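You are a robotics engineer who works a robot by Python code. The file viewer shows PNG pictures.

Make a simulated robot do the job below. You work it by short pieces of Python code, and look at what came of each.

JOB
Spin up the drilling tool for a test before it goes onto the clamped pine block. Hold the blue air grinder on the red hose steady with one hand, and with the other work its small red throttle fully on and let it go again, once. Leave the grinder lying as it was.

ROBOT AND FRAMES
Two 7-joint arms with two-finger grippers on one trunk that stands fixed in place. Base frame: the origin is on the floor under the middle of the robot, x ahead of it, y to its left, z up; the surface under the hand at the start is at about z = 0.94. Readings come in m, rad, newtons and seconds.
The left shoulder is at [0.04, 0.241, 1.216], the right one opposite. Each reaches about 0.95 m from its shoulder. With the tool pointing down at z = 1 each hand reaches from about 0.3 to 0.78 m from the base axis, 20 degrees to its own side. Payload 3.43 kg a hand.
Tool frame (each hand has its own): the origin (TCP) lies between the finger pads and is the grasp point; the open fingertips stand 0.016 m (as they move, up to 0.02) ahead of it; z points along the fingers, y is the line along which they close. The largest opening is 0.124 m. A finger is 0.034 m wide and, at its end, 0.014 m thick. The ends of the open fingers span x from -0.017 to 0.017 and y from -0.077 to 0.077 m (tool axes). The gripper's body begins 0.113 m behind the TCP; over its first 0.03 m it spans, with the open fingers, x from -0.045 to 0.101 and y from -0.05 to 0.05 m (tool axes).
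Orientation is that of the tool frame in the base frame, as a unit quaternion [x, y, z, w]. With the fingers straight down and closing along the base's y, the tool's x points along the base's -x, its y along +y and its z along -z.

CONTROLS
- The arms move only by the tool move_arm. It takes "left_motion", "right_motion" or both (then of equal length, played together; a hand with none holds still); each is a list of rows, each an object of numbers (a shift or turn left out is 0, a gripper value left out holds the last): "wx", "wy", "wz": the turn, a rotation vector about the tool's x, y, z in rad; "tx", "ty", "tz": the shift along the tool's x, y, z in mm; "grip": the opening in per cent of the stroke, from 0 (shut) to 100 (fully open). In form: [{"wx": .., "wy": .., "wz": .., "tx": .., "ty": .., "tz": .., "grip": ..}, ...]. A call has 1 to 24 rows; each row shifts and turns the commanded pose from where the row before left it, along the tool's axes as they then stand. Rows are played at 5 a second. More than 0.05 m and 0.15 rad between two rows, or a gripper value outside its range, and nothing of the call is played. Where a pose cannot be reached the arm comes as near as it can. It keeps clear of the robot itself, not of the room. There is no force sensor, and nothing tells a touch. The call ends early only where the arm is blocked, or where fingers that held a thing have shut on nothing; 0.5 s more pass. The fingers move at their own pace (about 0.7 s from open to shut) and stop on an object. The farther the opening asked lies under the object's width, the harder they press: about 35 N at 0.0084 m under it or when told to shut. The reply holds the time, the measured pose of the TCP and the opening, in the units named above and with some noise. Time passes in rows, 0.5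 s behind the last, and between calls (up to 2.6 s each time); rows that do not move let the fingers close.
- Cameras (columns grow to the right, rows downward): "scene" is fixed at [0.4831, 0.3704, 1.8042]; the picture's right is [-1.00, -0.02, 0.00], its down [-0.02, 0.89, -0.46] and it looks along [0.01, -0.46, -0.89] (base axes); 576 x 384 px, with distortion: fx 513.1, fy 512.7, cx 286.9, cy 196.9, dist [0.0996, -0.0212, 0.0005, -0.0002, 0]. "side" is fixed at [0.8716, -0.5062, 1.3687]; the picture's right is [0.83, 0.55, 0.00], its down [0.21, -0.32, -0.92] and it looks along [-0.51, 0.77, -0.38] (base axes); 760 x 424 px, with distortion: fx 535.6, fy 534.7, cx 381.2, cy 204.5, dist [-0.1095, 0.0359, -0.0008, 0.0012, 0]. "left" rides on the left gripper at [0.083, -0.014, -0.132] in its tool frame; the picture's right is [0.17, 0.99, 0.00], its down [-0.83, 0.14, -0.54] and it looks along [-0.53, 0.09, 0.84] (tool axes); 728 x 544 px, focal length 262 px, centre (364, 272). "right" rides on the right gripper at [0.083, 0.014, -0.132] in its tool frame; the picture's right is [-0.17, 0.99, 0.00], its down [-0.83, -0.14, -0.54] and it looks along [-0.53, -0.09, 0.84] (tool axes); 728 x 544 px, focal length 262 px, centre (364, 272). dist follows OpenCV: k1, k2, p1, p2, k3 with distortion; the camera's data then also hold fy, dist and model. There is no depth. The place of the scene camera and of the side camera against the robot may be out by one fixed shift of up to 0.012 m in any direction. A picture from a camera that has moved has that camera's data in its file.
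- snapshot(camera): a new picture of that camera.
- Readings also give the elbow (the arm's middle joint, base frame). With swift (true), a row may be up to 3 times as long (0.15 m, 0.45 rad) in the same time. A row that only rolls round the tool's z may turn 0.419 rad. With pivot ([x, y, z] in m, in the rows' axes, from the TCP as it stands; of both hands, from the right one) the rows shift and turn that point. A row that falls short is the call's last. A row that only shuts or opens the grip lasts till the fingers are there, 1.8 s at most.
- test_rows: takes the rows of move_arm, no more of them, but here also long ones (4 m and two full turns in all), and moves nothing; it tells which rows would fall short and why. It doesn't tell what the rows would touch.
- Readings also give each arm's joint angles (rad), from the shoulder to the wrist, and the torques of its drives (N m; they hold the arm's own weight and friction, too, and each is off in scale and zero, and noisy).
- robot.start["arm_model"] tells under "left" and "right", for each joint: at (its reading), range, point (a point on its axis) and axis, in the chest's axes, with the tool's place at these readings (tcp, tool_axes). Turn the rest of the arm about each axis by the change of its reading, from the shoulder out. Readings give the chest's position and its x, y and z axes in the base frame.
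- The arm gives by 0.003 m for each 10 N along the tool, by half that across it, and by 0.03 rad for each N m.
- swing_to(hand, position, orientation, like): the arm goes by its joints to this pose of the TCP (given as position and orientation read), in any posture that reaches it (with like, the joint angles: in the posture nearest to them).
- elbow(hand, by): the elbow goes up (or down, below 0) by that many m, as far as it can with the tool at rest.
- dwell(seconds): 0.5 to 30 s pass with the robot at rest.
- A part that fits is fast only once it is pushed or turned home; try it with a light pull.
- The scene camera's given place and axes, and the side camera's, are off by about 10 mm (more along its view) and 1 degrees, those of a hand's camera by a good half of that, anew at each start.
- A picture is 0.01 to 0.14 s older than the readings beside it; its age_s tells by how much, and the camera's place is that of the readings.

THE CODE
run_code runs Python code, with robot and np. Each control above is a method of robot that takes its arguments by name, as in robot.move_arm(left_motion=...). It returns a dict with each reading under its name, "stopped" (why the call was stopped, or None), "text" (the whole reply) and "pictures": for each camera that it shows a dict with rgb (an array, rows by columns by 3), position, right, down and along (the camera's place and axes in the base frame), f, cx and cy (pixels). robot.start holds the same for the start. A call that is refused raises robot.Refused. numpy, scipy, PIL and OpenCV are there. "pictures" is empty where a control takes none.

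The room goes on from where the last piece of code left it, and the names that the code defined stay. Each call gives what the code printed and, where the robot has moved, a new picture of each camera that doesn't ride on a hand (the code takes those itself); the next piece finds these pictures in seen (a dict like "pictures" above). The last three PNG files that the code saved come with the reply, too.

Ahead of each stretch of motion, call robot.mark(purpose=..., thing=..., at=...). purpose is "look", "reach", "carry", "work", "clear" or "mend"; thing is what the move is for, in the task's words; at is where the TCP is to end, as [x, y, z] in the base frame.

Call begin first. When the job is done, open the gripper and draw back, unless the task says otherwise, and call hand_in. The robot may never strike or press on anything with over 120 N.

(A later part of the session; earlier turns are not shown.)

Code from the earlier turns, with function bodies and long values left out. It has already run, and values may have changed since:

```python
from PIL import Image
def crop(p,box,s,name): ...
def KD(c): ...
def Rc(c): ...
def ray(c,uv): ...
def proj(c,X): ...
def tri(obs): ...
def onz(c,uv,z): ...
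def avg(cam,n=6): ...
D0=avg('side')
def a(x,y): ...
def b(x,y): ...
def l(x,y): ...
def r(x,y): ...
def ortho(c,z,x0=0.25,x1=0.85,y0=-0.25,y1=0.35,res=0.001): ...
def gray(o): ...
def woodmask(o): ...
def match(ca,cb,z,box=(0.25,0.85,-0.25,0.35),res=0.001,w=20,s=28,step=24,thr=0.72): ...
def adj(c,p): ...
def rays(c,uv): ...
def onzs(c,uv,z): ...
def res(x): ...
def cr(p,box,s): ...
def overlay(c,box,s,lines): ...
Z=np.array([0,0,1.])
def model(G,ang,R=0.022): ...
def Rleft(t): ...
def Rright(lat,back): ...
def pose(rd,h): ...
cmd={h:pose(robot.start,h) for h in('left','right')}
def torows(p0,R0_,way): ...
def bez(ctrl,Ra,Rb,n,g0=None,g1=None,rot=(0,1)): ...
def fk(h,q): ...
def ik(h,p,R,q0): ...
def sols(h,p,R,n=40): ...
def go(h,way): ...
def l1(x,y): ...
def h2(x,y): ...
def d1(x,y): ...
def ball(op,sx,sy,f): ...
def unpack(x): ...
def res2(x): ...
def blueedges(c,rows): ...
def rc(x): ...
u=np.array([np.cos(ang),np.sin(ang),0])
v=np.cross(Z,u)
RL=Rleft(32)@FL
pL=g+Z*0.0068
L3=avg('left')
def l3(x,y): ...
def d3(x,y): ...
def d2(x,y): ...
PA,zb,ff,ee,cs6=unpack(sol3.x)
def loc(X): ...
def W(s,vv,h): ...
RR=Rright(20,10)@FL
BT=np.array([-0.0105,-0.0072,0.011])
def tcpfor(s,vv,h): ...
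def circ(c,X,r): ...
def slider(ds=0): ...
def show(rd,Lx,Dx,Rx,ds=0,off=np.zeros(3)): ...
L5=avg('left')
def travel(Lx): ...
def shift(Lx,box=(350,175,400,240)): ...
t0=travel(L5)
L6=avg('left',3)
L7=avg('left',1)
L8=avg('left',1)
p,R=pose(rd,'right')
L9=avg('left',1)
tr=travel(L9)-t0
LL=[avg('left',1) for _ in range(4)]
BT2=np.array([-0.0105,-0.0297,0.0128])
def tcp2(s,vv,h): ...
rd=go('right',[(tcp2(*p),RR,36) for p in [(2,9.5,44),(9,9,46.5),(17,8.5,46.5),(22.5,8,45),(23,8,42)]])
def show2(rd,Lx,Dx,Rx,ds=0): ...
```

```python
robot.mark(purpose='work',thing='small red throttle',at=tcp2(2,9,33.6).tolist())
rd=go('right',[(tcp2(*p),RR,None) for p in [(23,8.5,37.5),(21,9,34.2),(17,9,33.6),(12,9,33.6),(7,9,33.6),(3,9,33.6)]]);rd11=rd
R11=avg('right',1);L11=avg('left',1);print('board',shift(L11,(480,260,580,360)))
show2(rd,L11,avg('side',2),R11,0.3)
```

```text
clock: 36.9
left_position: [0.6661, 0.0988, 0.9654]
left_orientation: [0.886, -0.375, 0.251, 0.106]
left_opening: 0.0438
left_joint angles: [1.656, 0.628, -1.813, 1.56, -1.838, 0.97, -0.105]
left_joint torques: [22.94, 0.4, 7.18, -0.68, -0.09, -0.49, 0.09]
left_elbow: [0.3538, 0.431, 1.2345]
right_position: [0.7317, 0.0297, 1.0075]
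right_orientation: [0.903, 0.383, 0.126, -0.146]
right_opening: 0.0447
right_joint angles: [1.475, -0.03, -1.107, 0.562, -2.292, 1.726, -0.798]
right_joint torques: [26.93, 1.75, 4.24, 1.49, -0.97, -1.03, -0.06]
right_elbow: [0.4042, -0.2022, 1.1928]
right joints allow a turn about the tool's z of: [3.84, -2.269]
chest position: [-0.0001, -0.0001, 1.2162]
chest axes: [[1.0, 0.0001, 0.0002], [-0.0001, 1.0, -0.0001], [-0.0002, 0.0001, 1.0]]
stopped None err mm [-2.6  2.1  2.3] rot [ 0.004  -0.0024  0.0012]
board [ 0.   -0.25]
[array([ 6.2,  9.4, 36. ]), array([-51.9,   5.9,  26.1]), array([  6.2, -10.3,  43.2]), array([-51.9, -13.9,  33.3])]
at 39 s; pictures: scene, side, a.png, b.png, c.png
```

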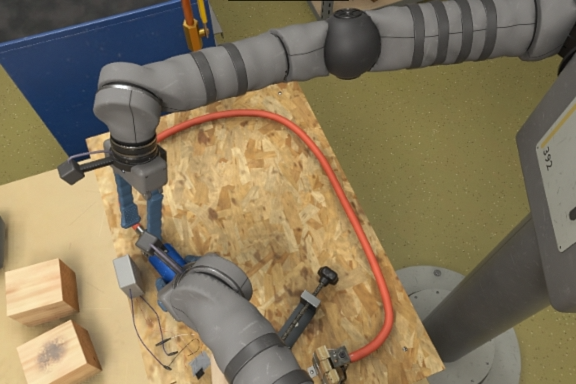

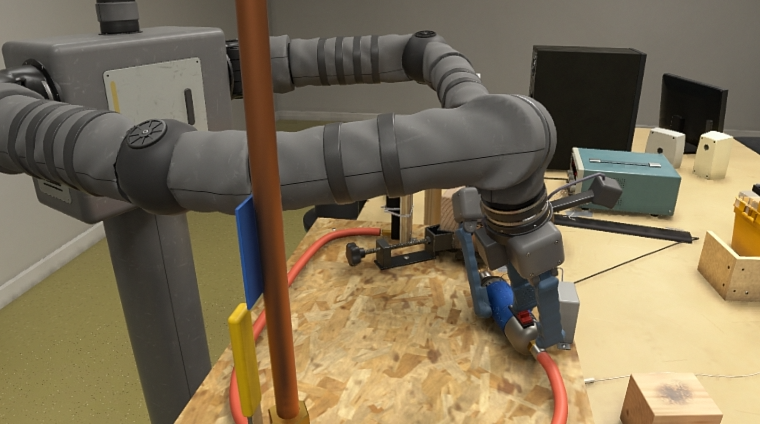

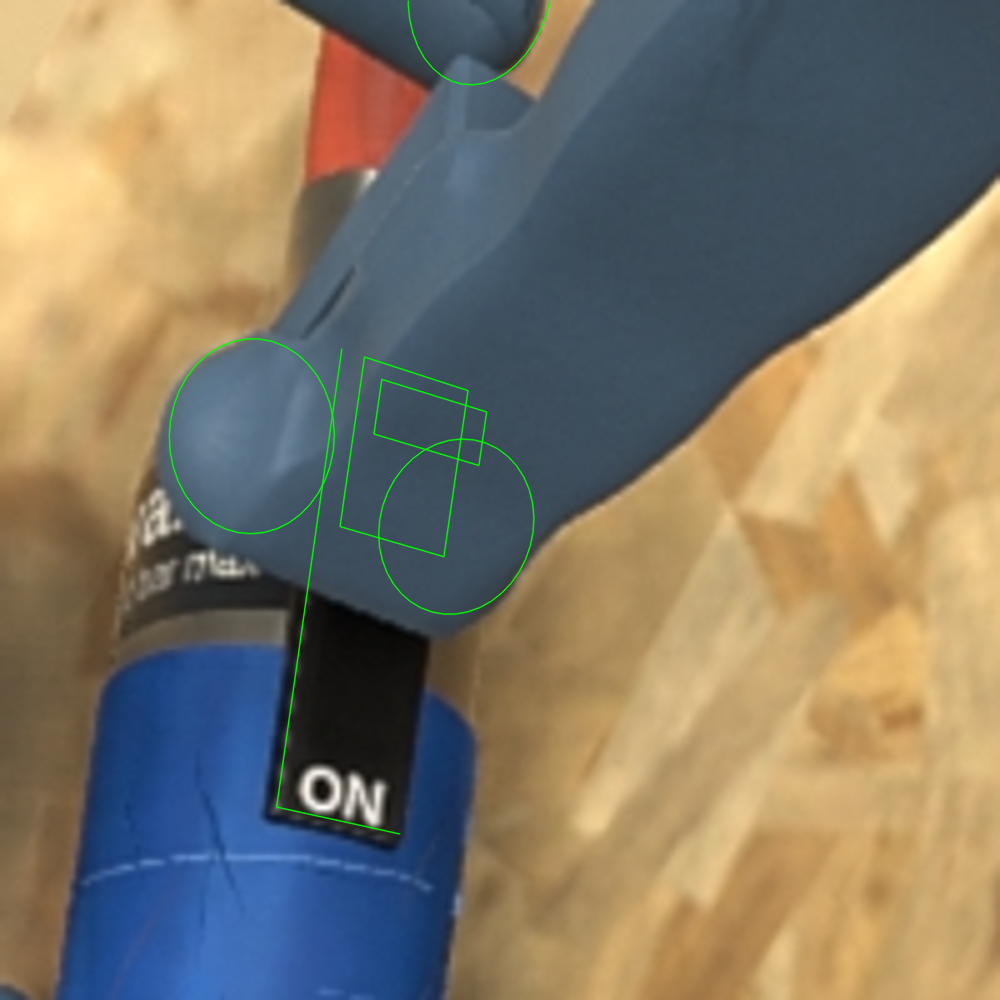

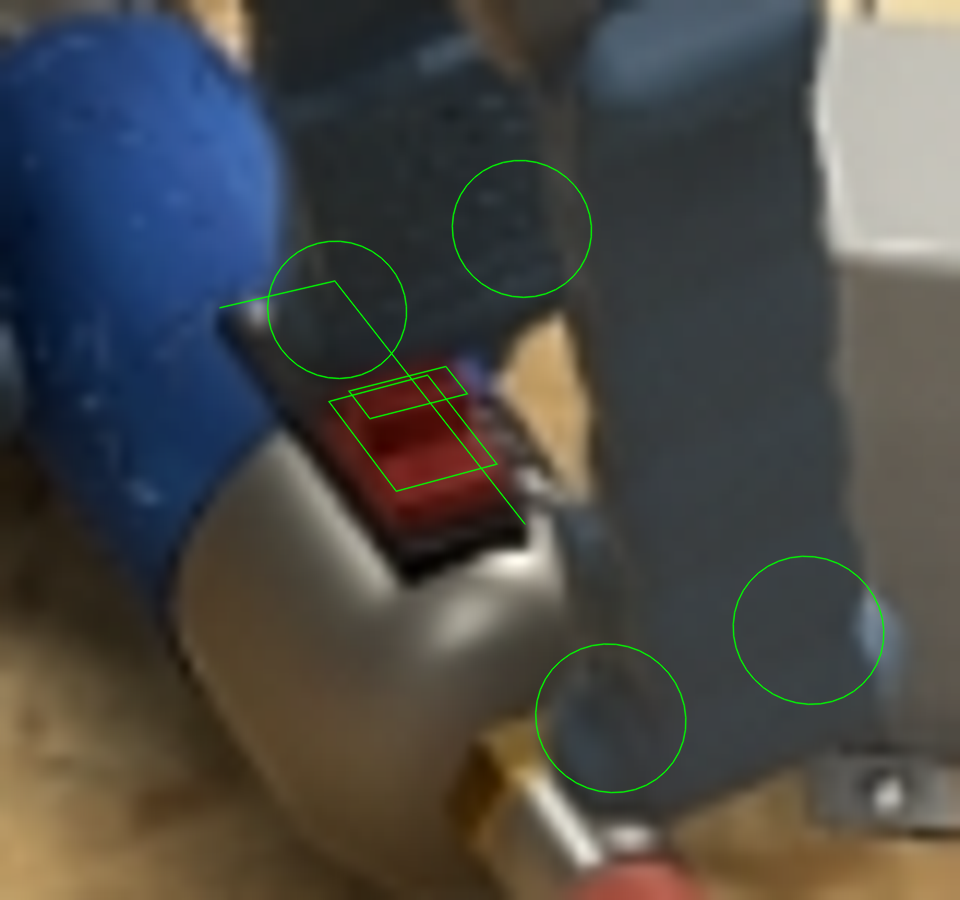

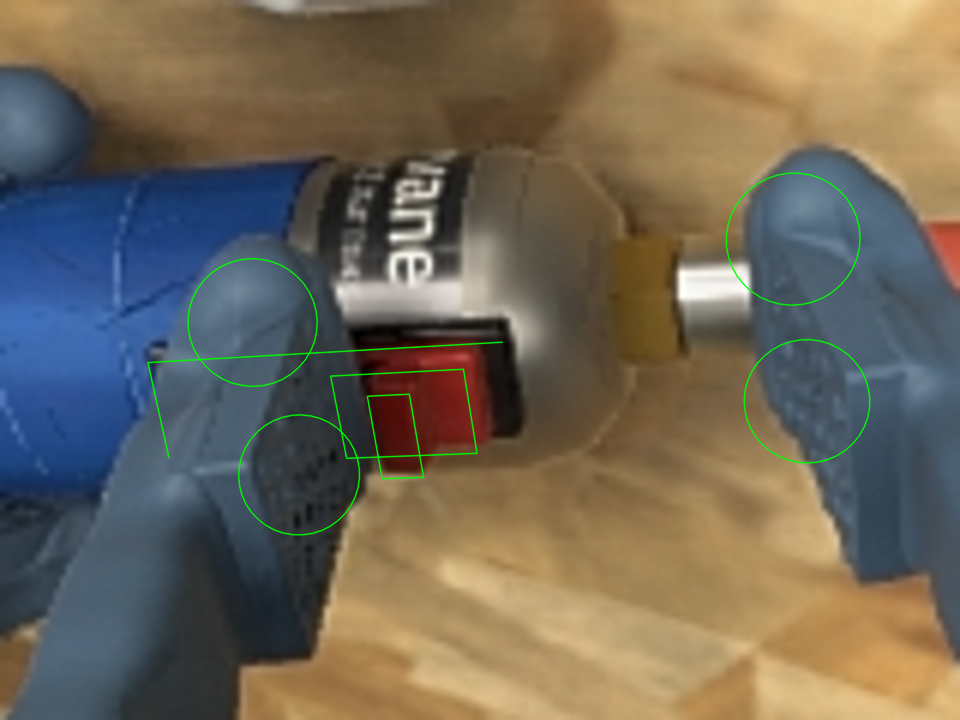

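```python
p0=tcp2(6.5,9,39)
endR=p0+np.array([-0.07,-0.11,0.12])
w=bez([p0,p0+Z*0.06+v*.008,endR],RR,RR,8)
w=[(p0,RR,None)]+[(p,R,g) for (p,R,_),g in zip(w,[36,36,36,50,70,90,100,100])]
t=robot.test_rows(right_motion=torows(*cmd['right'],w))['text'];print(t)
if t.startswith('every'):
    robot.mark(purpose='clear',thing='small red throttle',at=endR.tolist())
    rd=go('right',w)
    LL=[avg('left',1) for _ in range(5)];print('travel',travel(LL[-1])-t0,shift(LL[-1]),shift(LL[-1],(480,260,580,360)))
    crop(LL[-1],(250,30,480,430),3,'a.png')
    Image.fromarray(np.hstack([cr(x,(327,380,362,422),8) for x in LL])).save('b.png')
    print([np.abs(x['rgb'][390:418,340:350].astype(float)-y['rgb'][390:418,340:350]).mean().round(1) for x,y in zip(LL,LL[1:])])
```

```text
every row is in reach
clock: 43.4
left_position: [0.6661, 0.0988, 0.9654]
left_orientation: [0.886, -0.375, 0.251, 0.106]
left_opening: 0.0438
left_joint angles: [1.656, 0.63, -1.813, 1.562, -1.838, 0.969, -0.105]
left_joint torques: [22.64, -0.27, 7.11, -1.52, -0.25, -0.47, 0.04]
left_elbow: [0.3519, 0.4352, 1.2368]
right_position: [0.6604, -0.0796, 1.1305]
right_orientation: [0.902, 0.385, 0.129, -0.143]
right_opening: 0.1241
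right_joint angles: [1.555, 0.394, -1.096, 1.206, -2.265, 2.026, -0.672]
right_joint torques: [25.45, 0.29, 8.95, 1.44, 0.05, -0.29, 0.04]
right_elbow: [0.39, -0.3576, 1.2251]
right joints allow a turn about the tool's z of: [3.84, -2.443]
chest position: [0.0002, -0.0003, 1.2162]
chest axes: [[1.0, 0.0, 0.0], [0.0, 1.0, 0.0], [0.0, 0.0, 1.0]]
stopped None err mm [-1.5  0.3 -0.1] rot [-0.0029  0.0004 -0.0048]
travel -0.19999999999999973 [0. 0.] [ 0.   -0.25]
[np.float64(1.5), np.float64(19.9), np.float64(16.2), np.float64(10.4)]
at 43 s; pictures: scene, side, a.png, b.png
```

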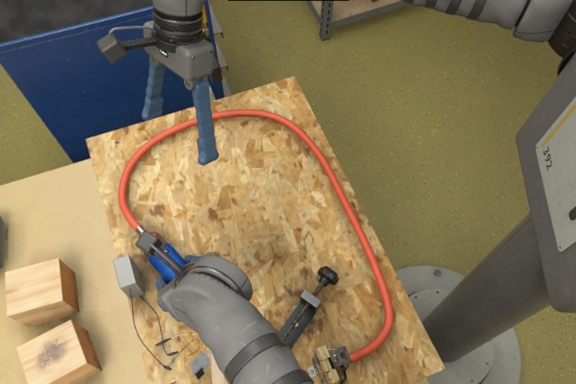

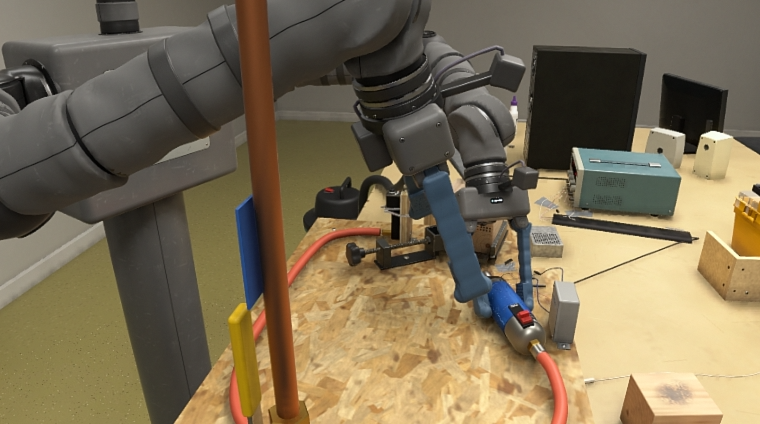

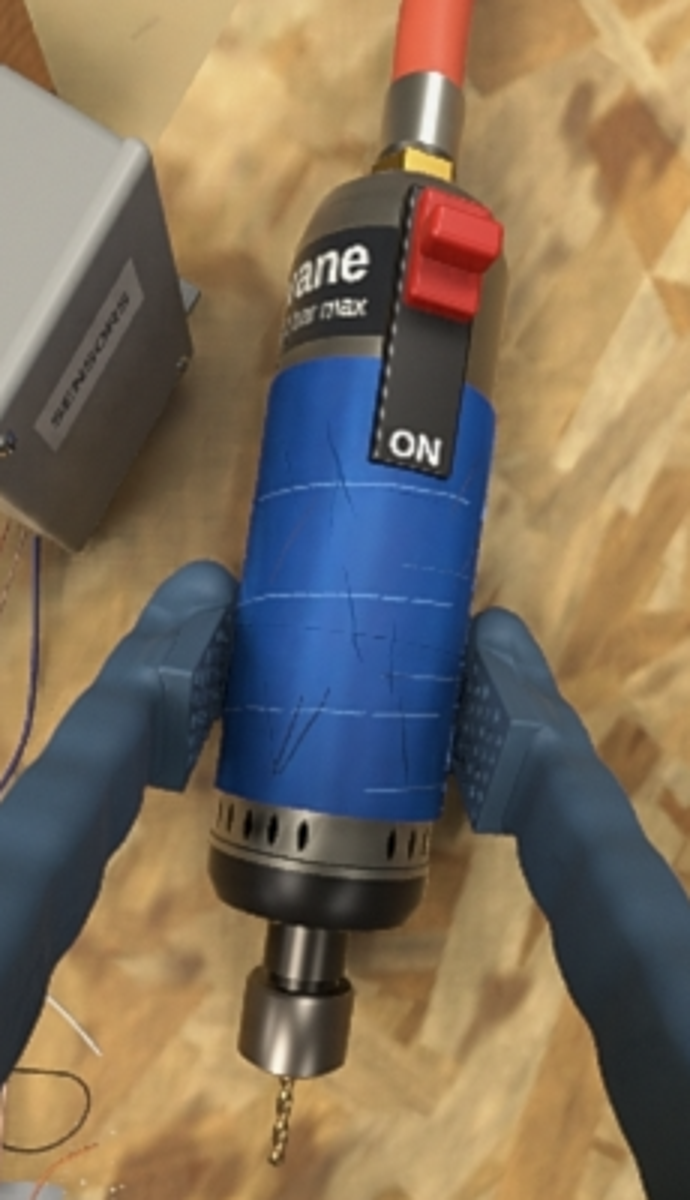

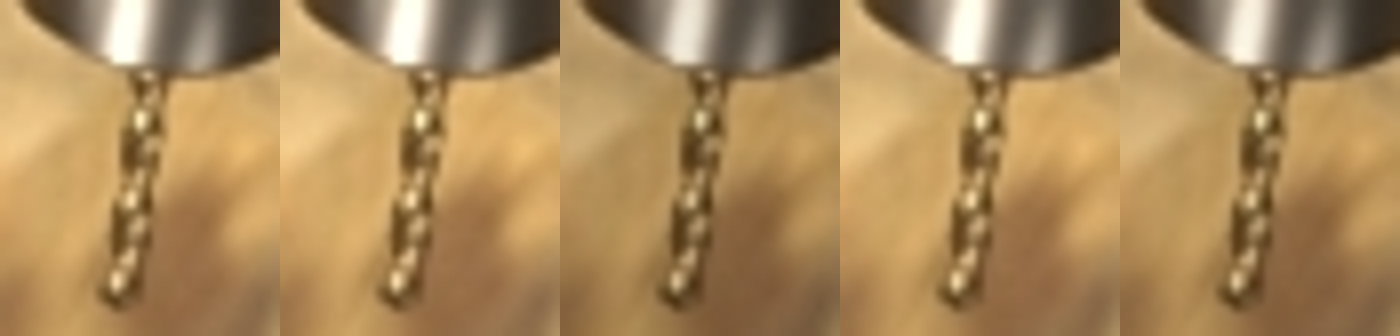

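```python
endL=pL+np.array([-0.06,0.07,0.19])
w=bez([pL,pL+Z*0.11+u*.01,endL],RL,RL,9)
w=[(pL,RL,56)]+[(p,R,g) for (p,R,_),g in zip(w,[56,56,56,56,70,85,100,100,100])]
t=robot.test_rows(left_motion=torows(*cmd['left'],w))['text'];print(t)
if t.startswith('every'):
    robot.mark(purpose='clear',thing='blue air grinder',at=endL.tolist())
    rd=go('left',w)
    DE=avg('side',3);LE=avg('left',2)
    Image.fromarray(np.hstack([cr(x,(340,100,600,400),3) for x in (D0,DE)])).save('a.png')
    Image.fromarray(np.hstack([cr(x,(465,260,585,380),6) for x in (D0,DE)])).save('b.png')
```

```text
every row is in reach
clock: 46.3
left_position: [0.6062, 0.1673, 1.1576]
left_orientation: [0.886, -0.373, 0.254, 0.107]
left_opening: 0.1242
left_joint angles: [2.002, 0.852, -1.744, 1.745, -1.688, 1.318, -0.272]
left_joint torques: [19.47, -3.56, 7.23, -3.51, -0.06, -0.57, -0.02]
left_elbow: [0.2822, 0.497, 1.3194]
right_position: [0.6606, -0.0793, 1.1305]
right_orientation: [0.903, 0.385, 0.129, -0.143]
right_opening: 0.1241
right_joint angles: [1.555, 0.394, -1.098, 1.204, -2.264, 2.026, -0.672]
right_joint torques: [26.23, -0.2, 8.81, 1.53, 0.0, -0.29, 0.09]
right_elbow: [0.3874, -0.3566, 1.2249]
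left joints allow a turn about the tool's z of: [2.618, -3.316]
chest position: [0.0002, -0.0002, 1.2162]
chest axes: [[1.0, 0.0, 0.0], [0.0, 1.0, 0.0], [0.0, 0.0, 1.0]]
stopped None err mm [-0.6 -2.  -0.2] rot [ 0.001  -0.0001 -0.0018]
at 46 s; pictures: scene, side, a.png, b.png
```

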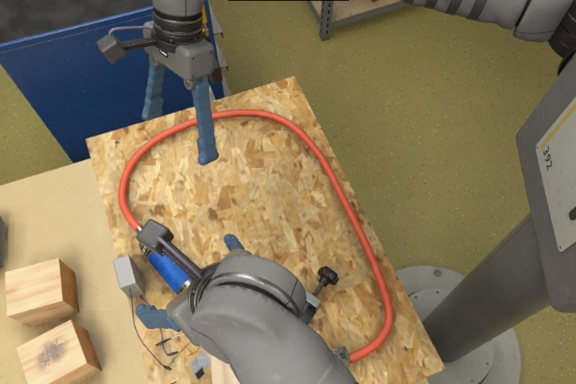

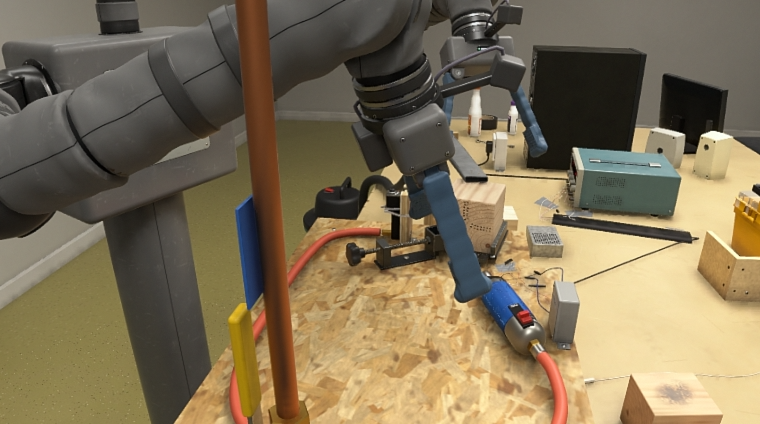

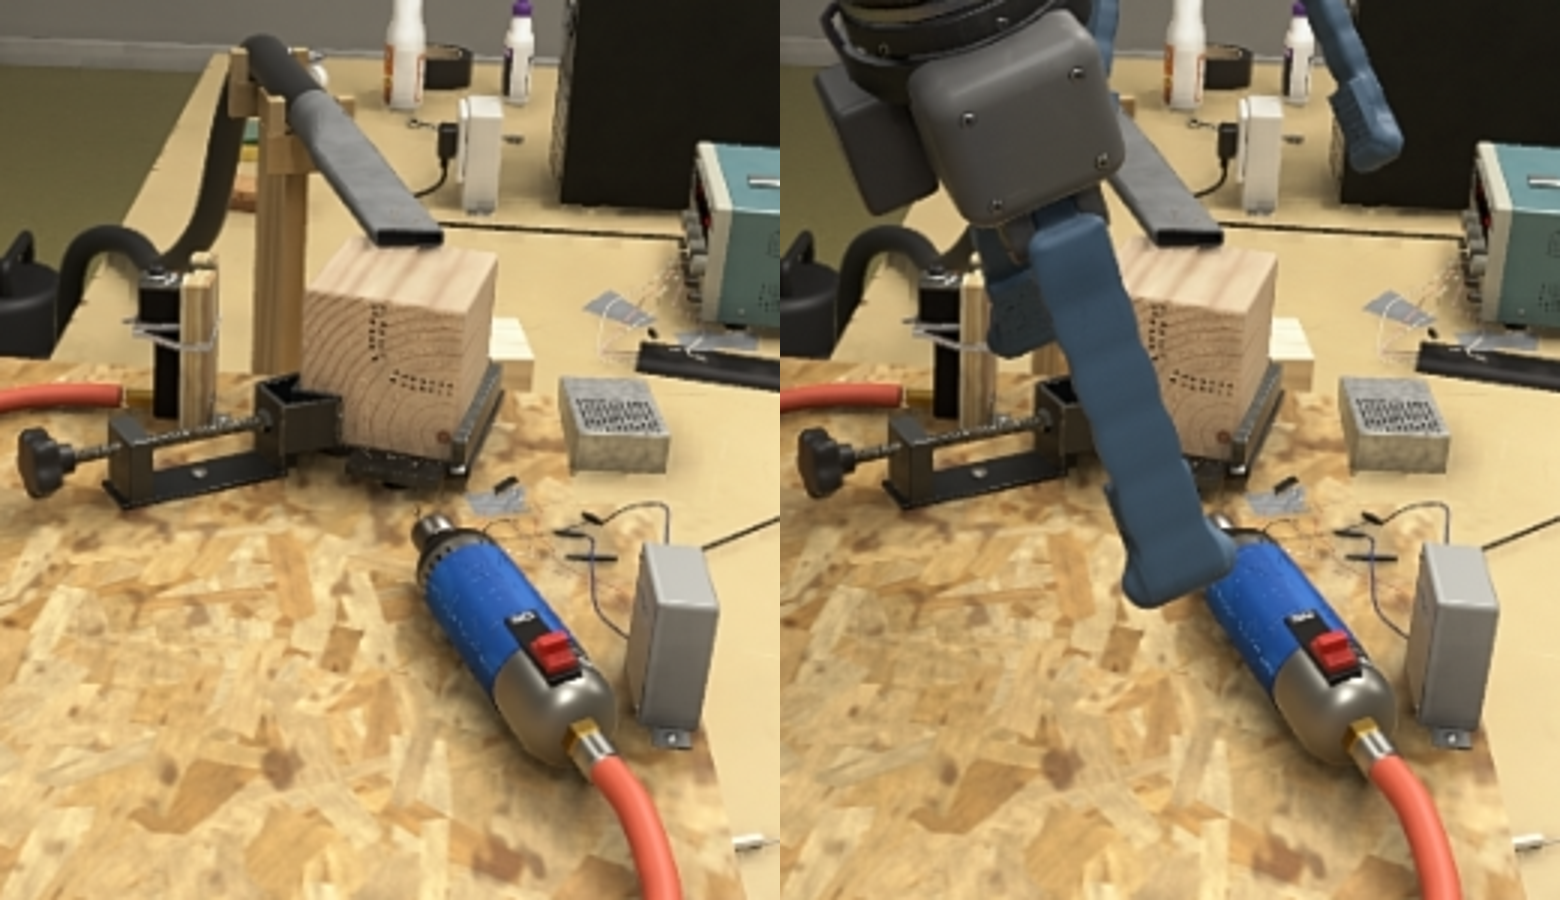

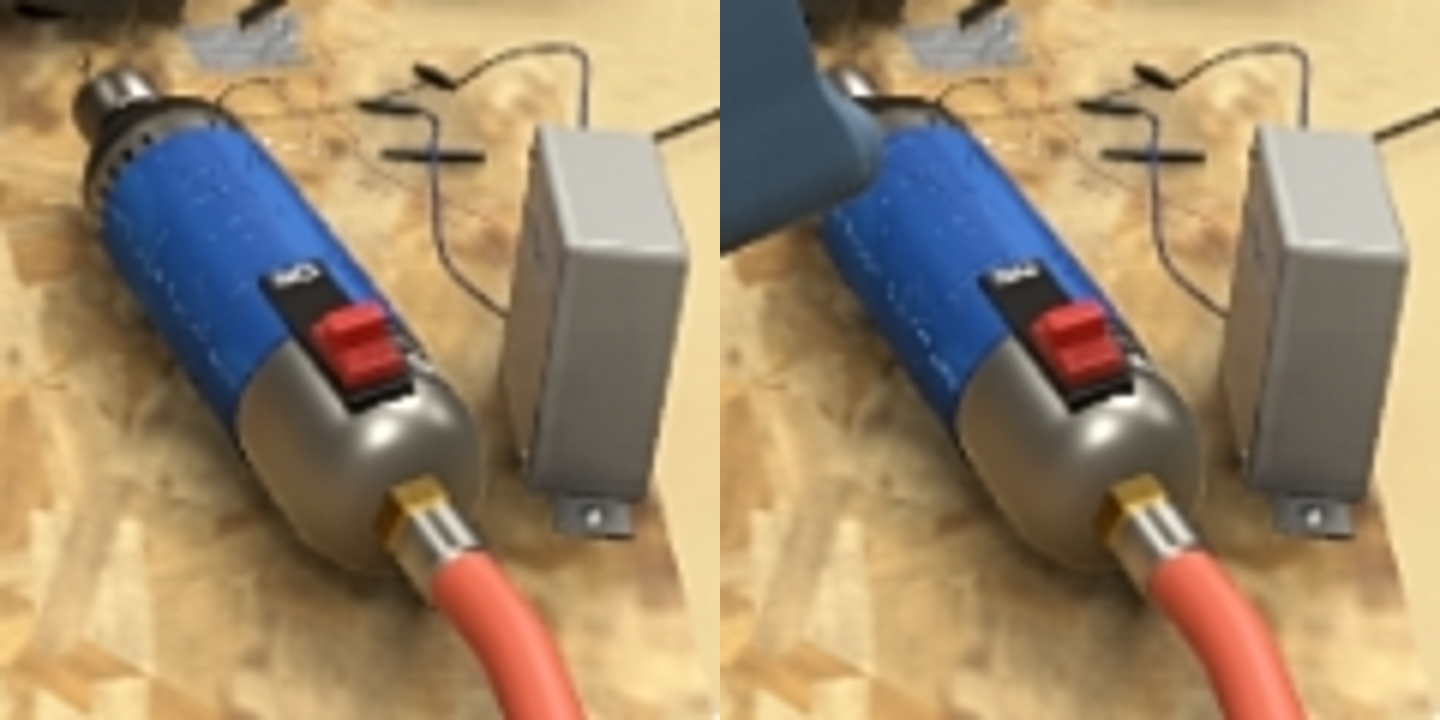

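Request:
hand_in()

```text
Handed in.
```

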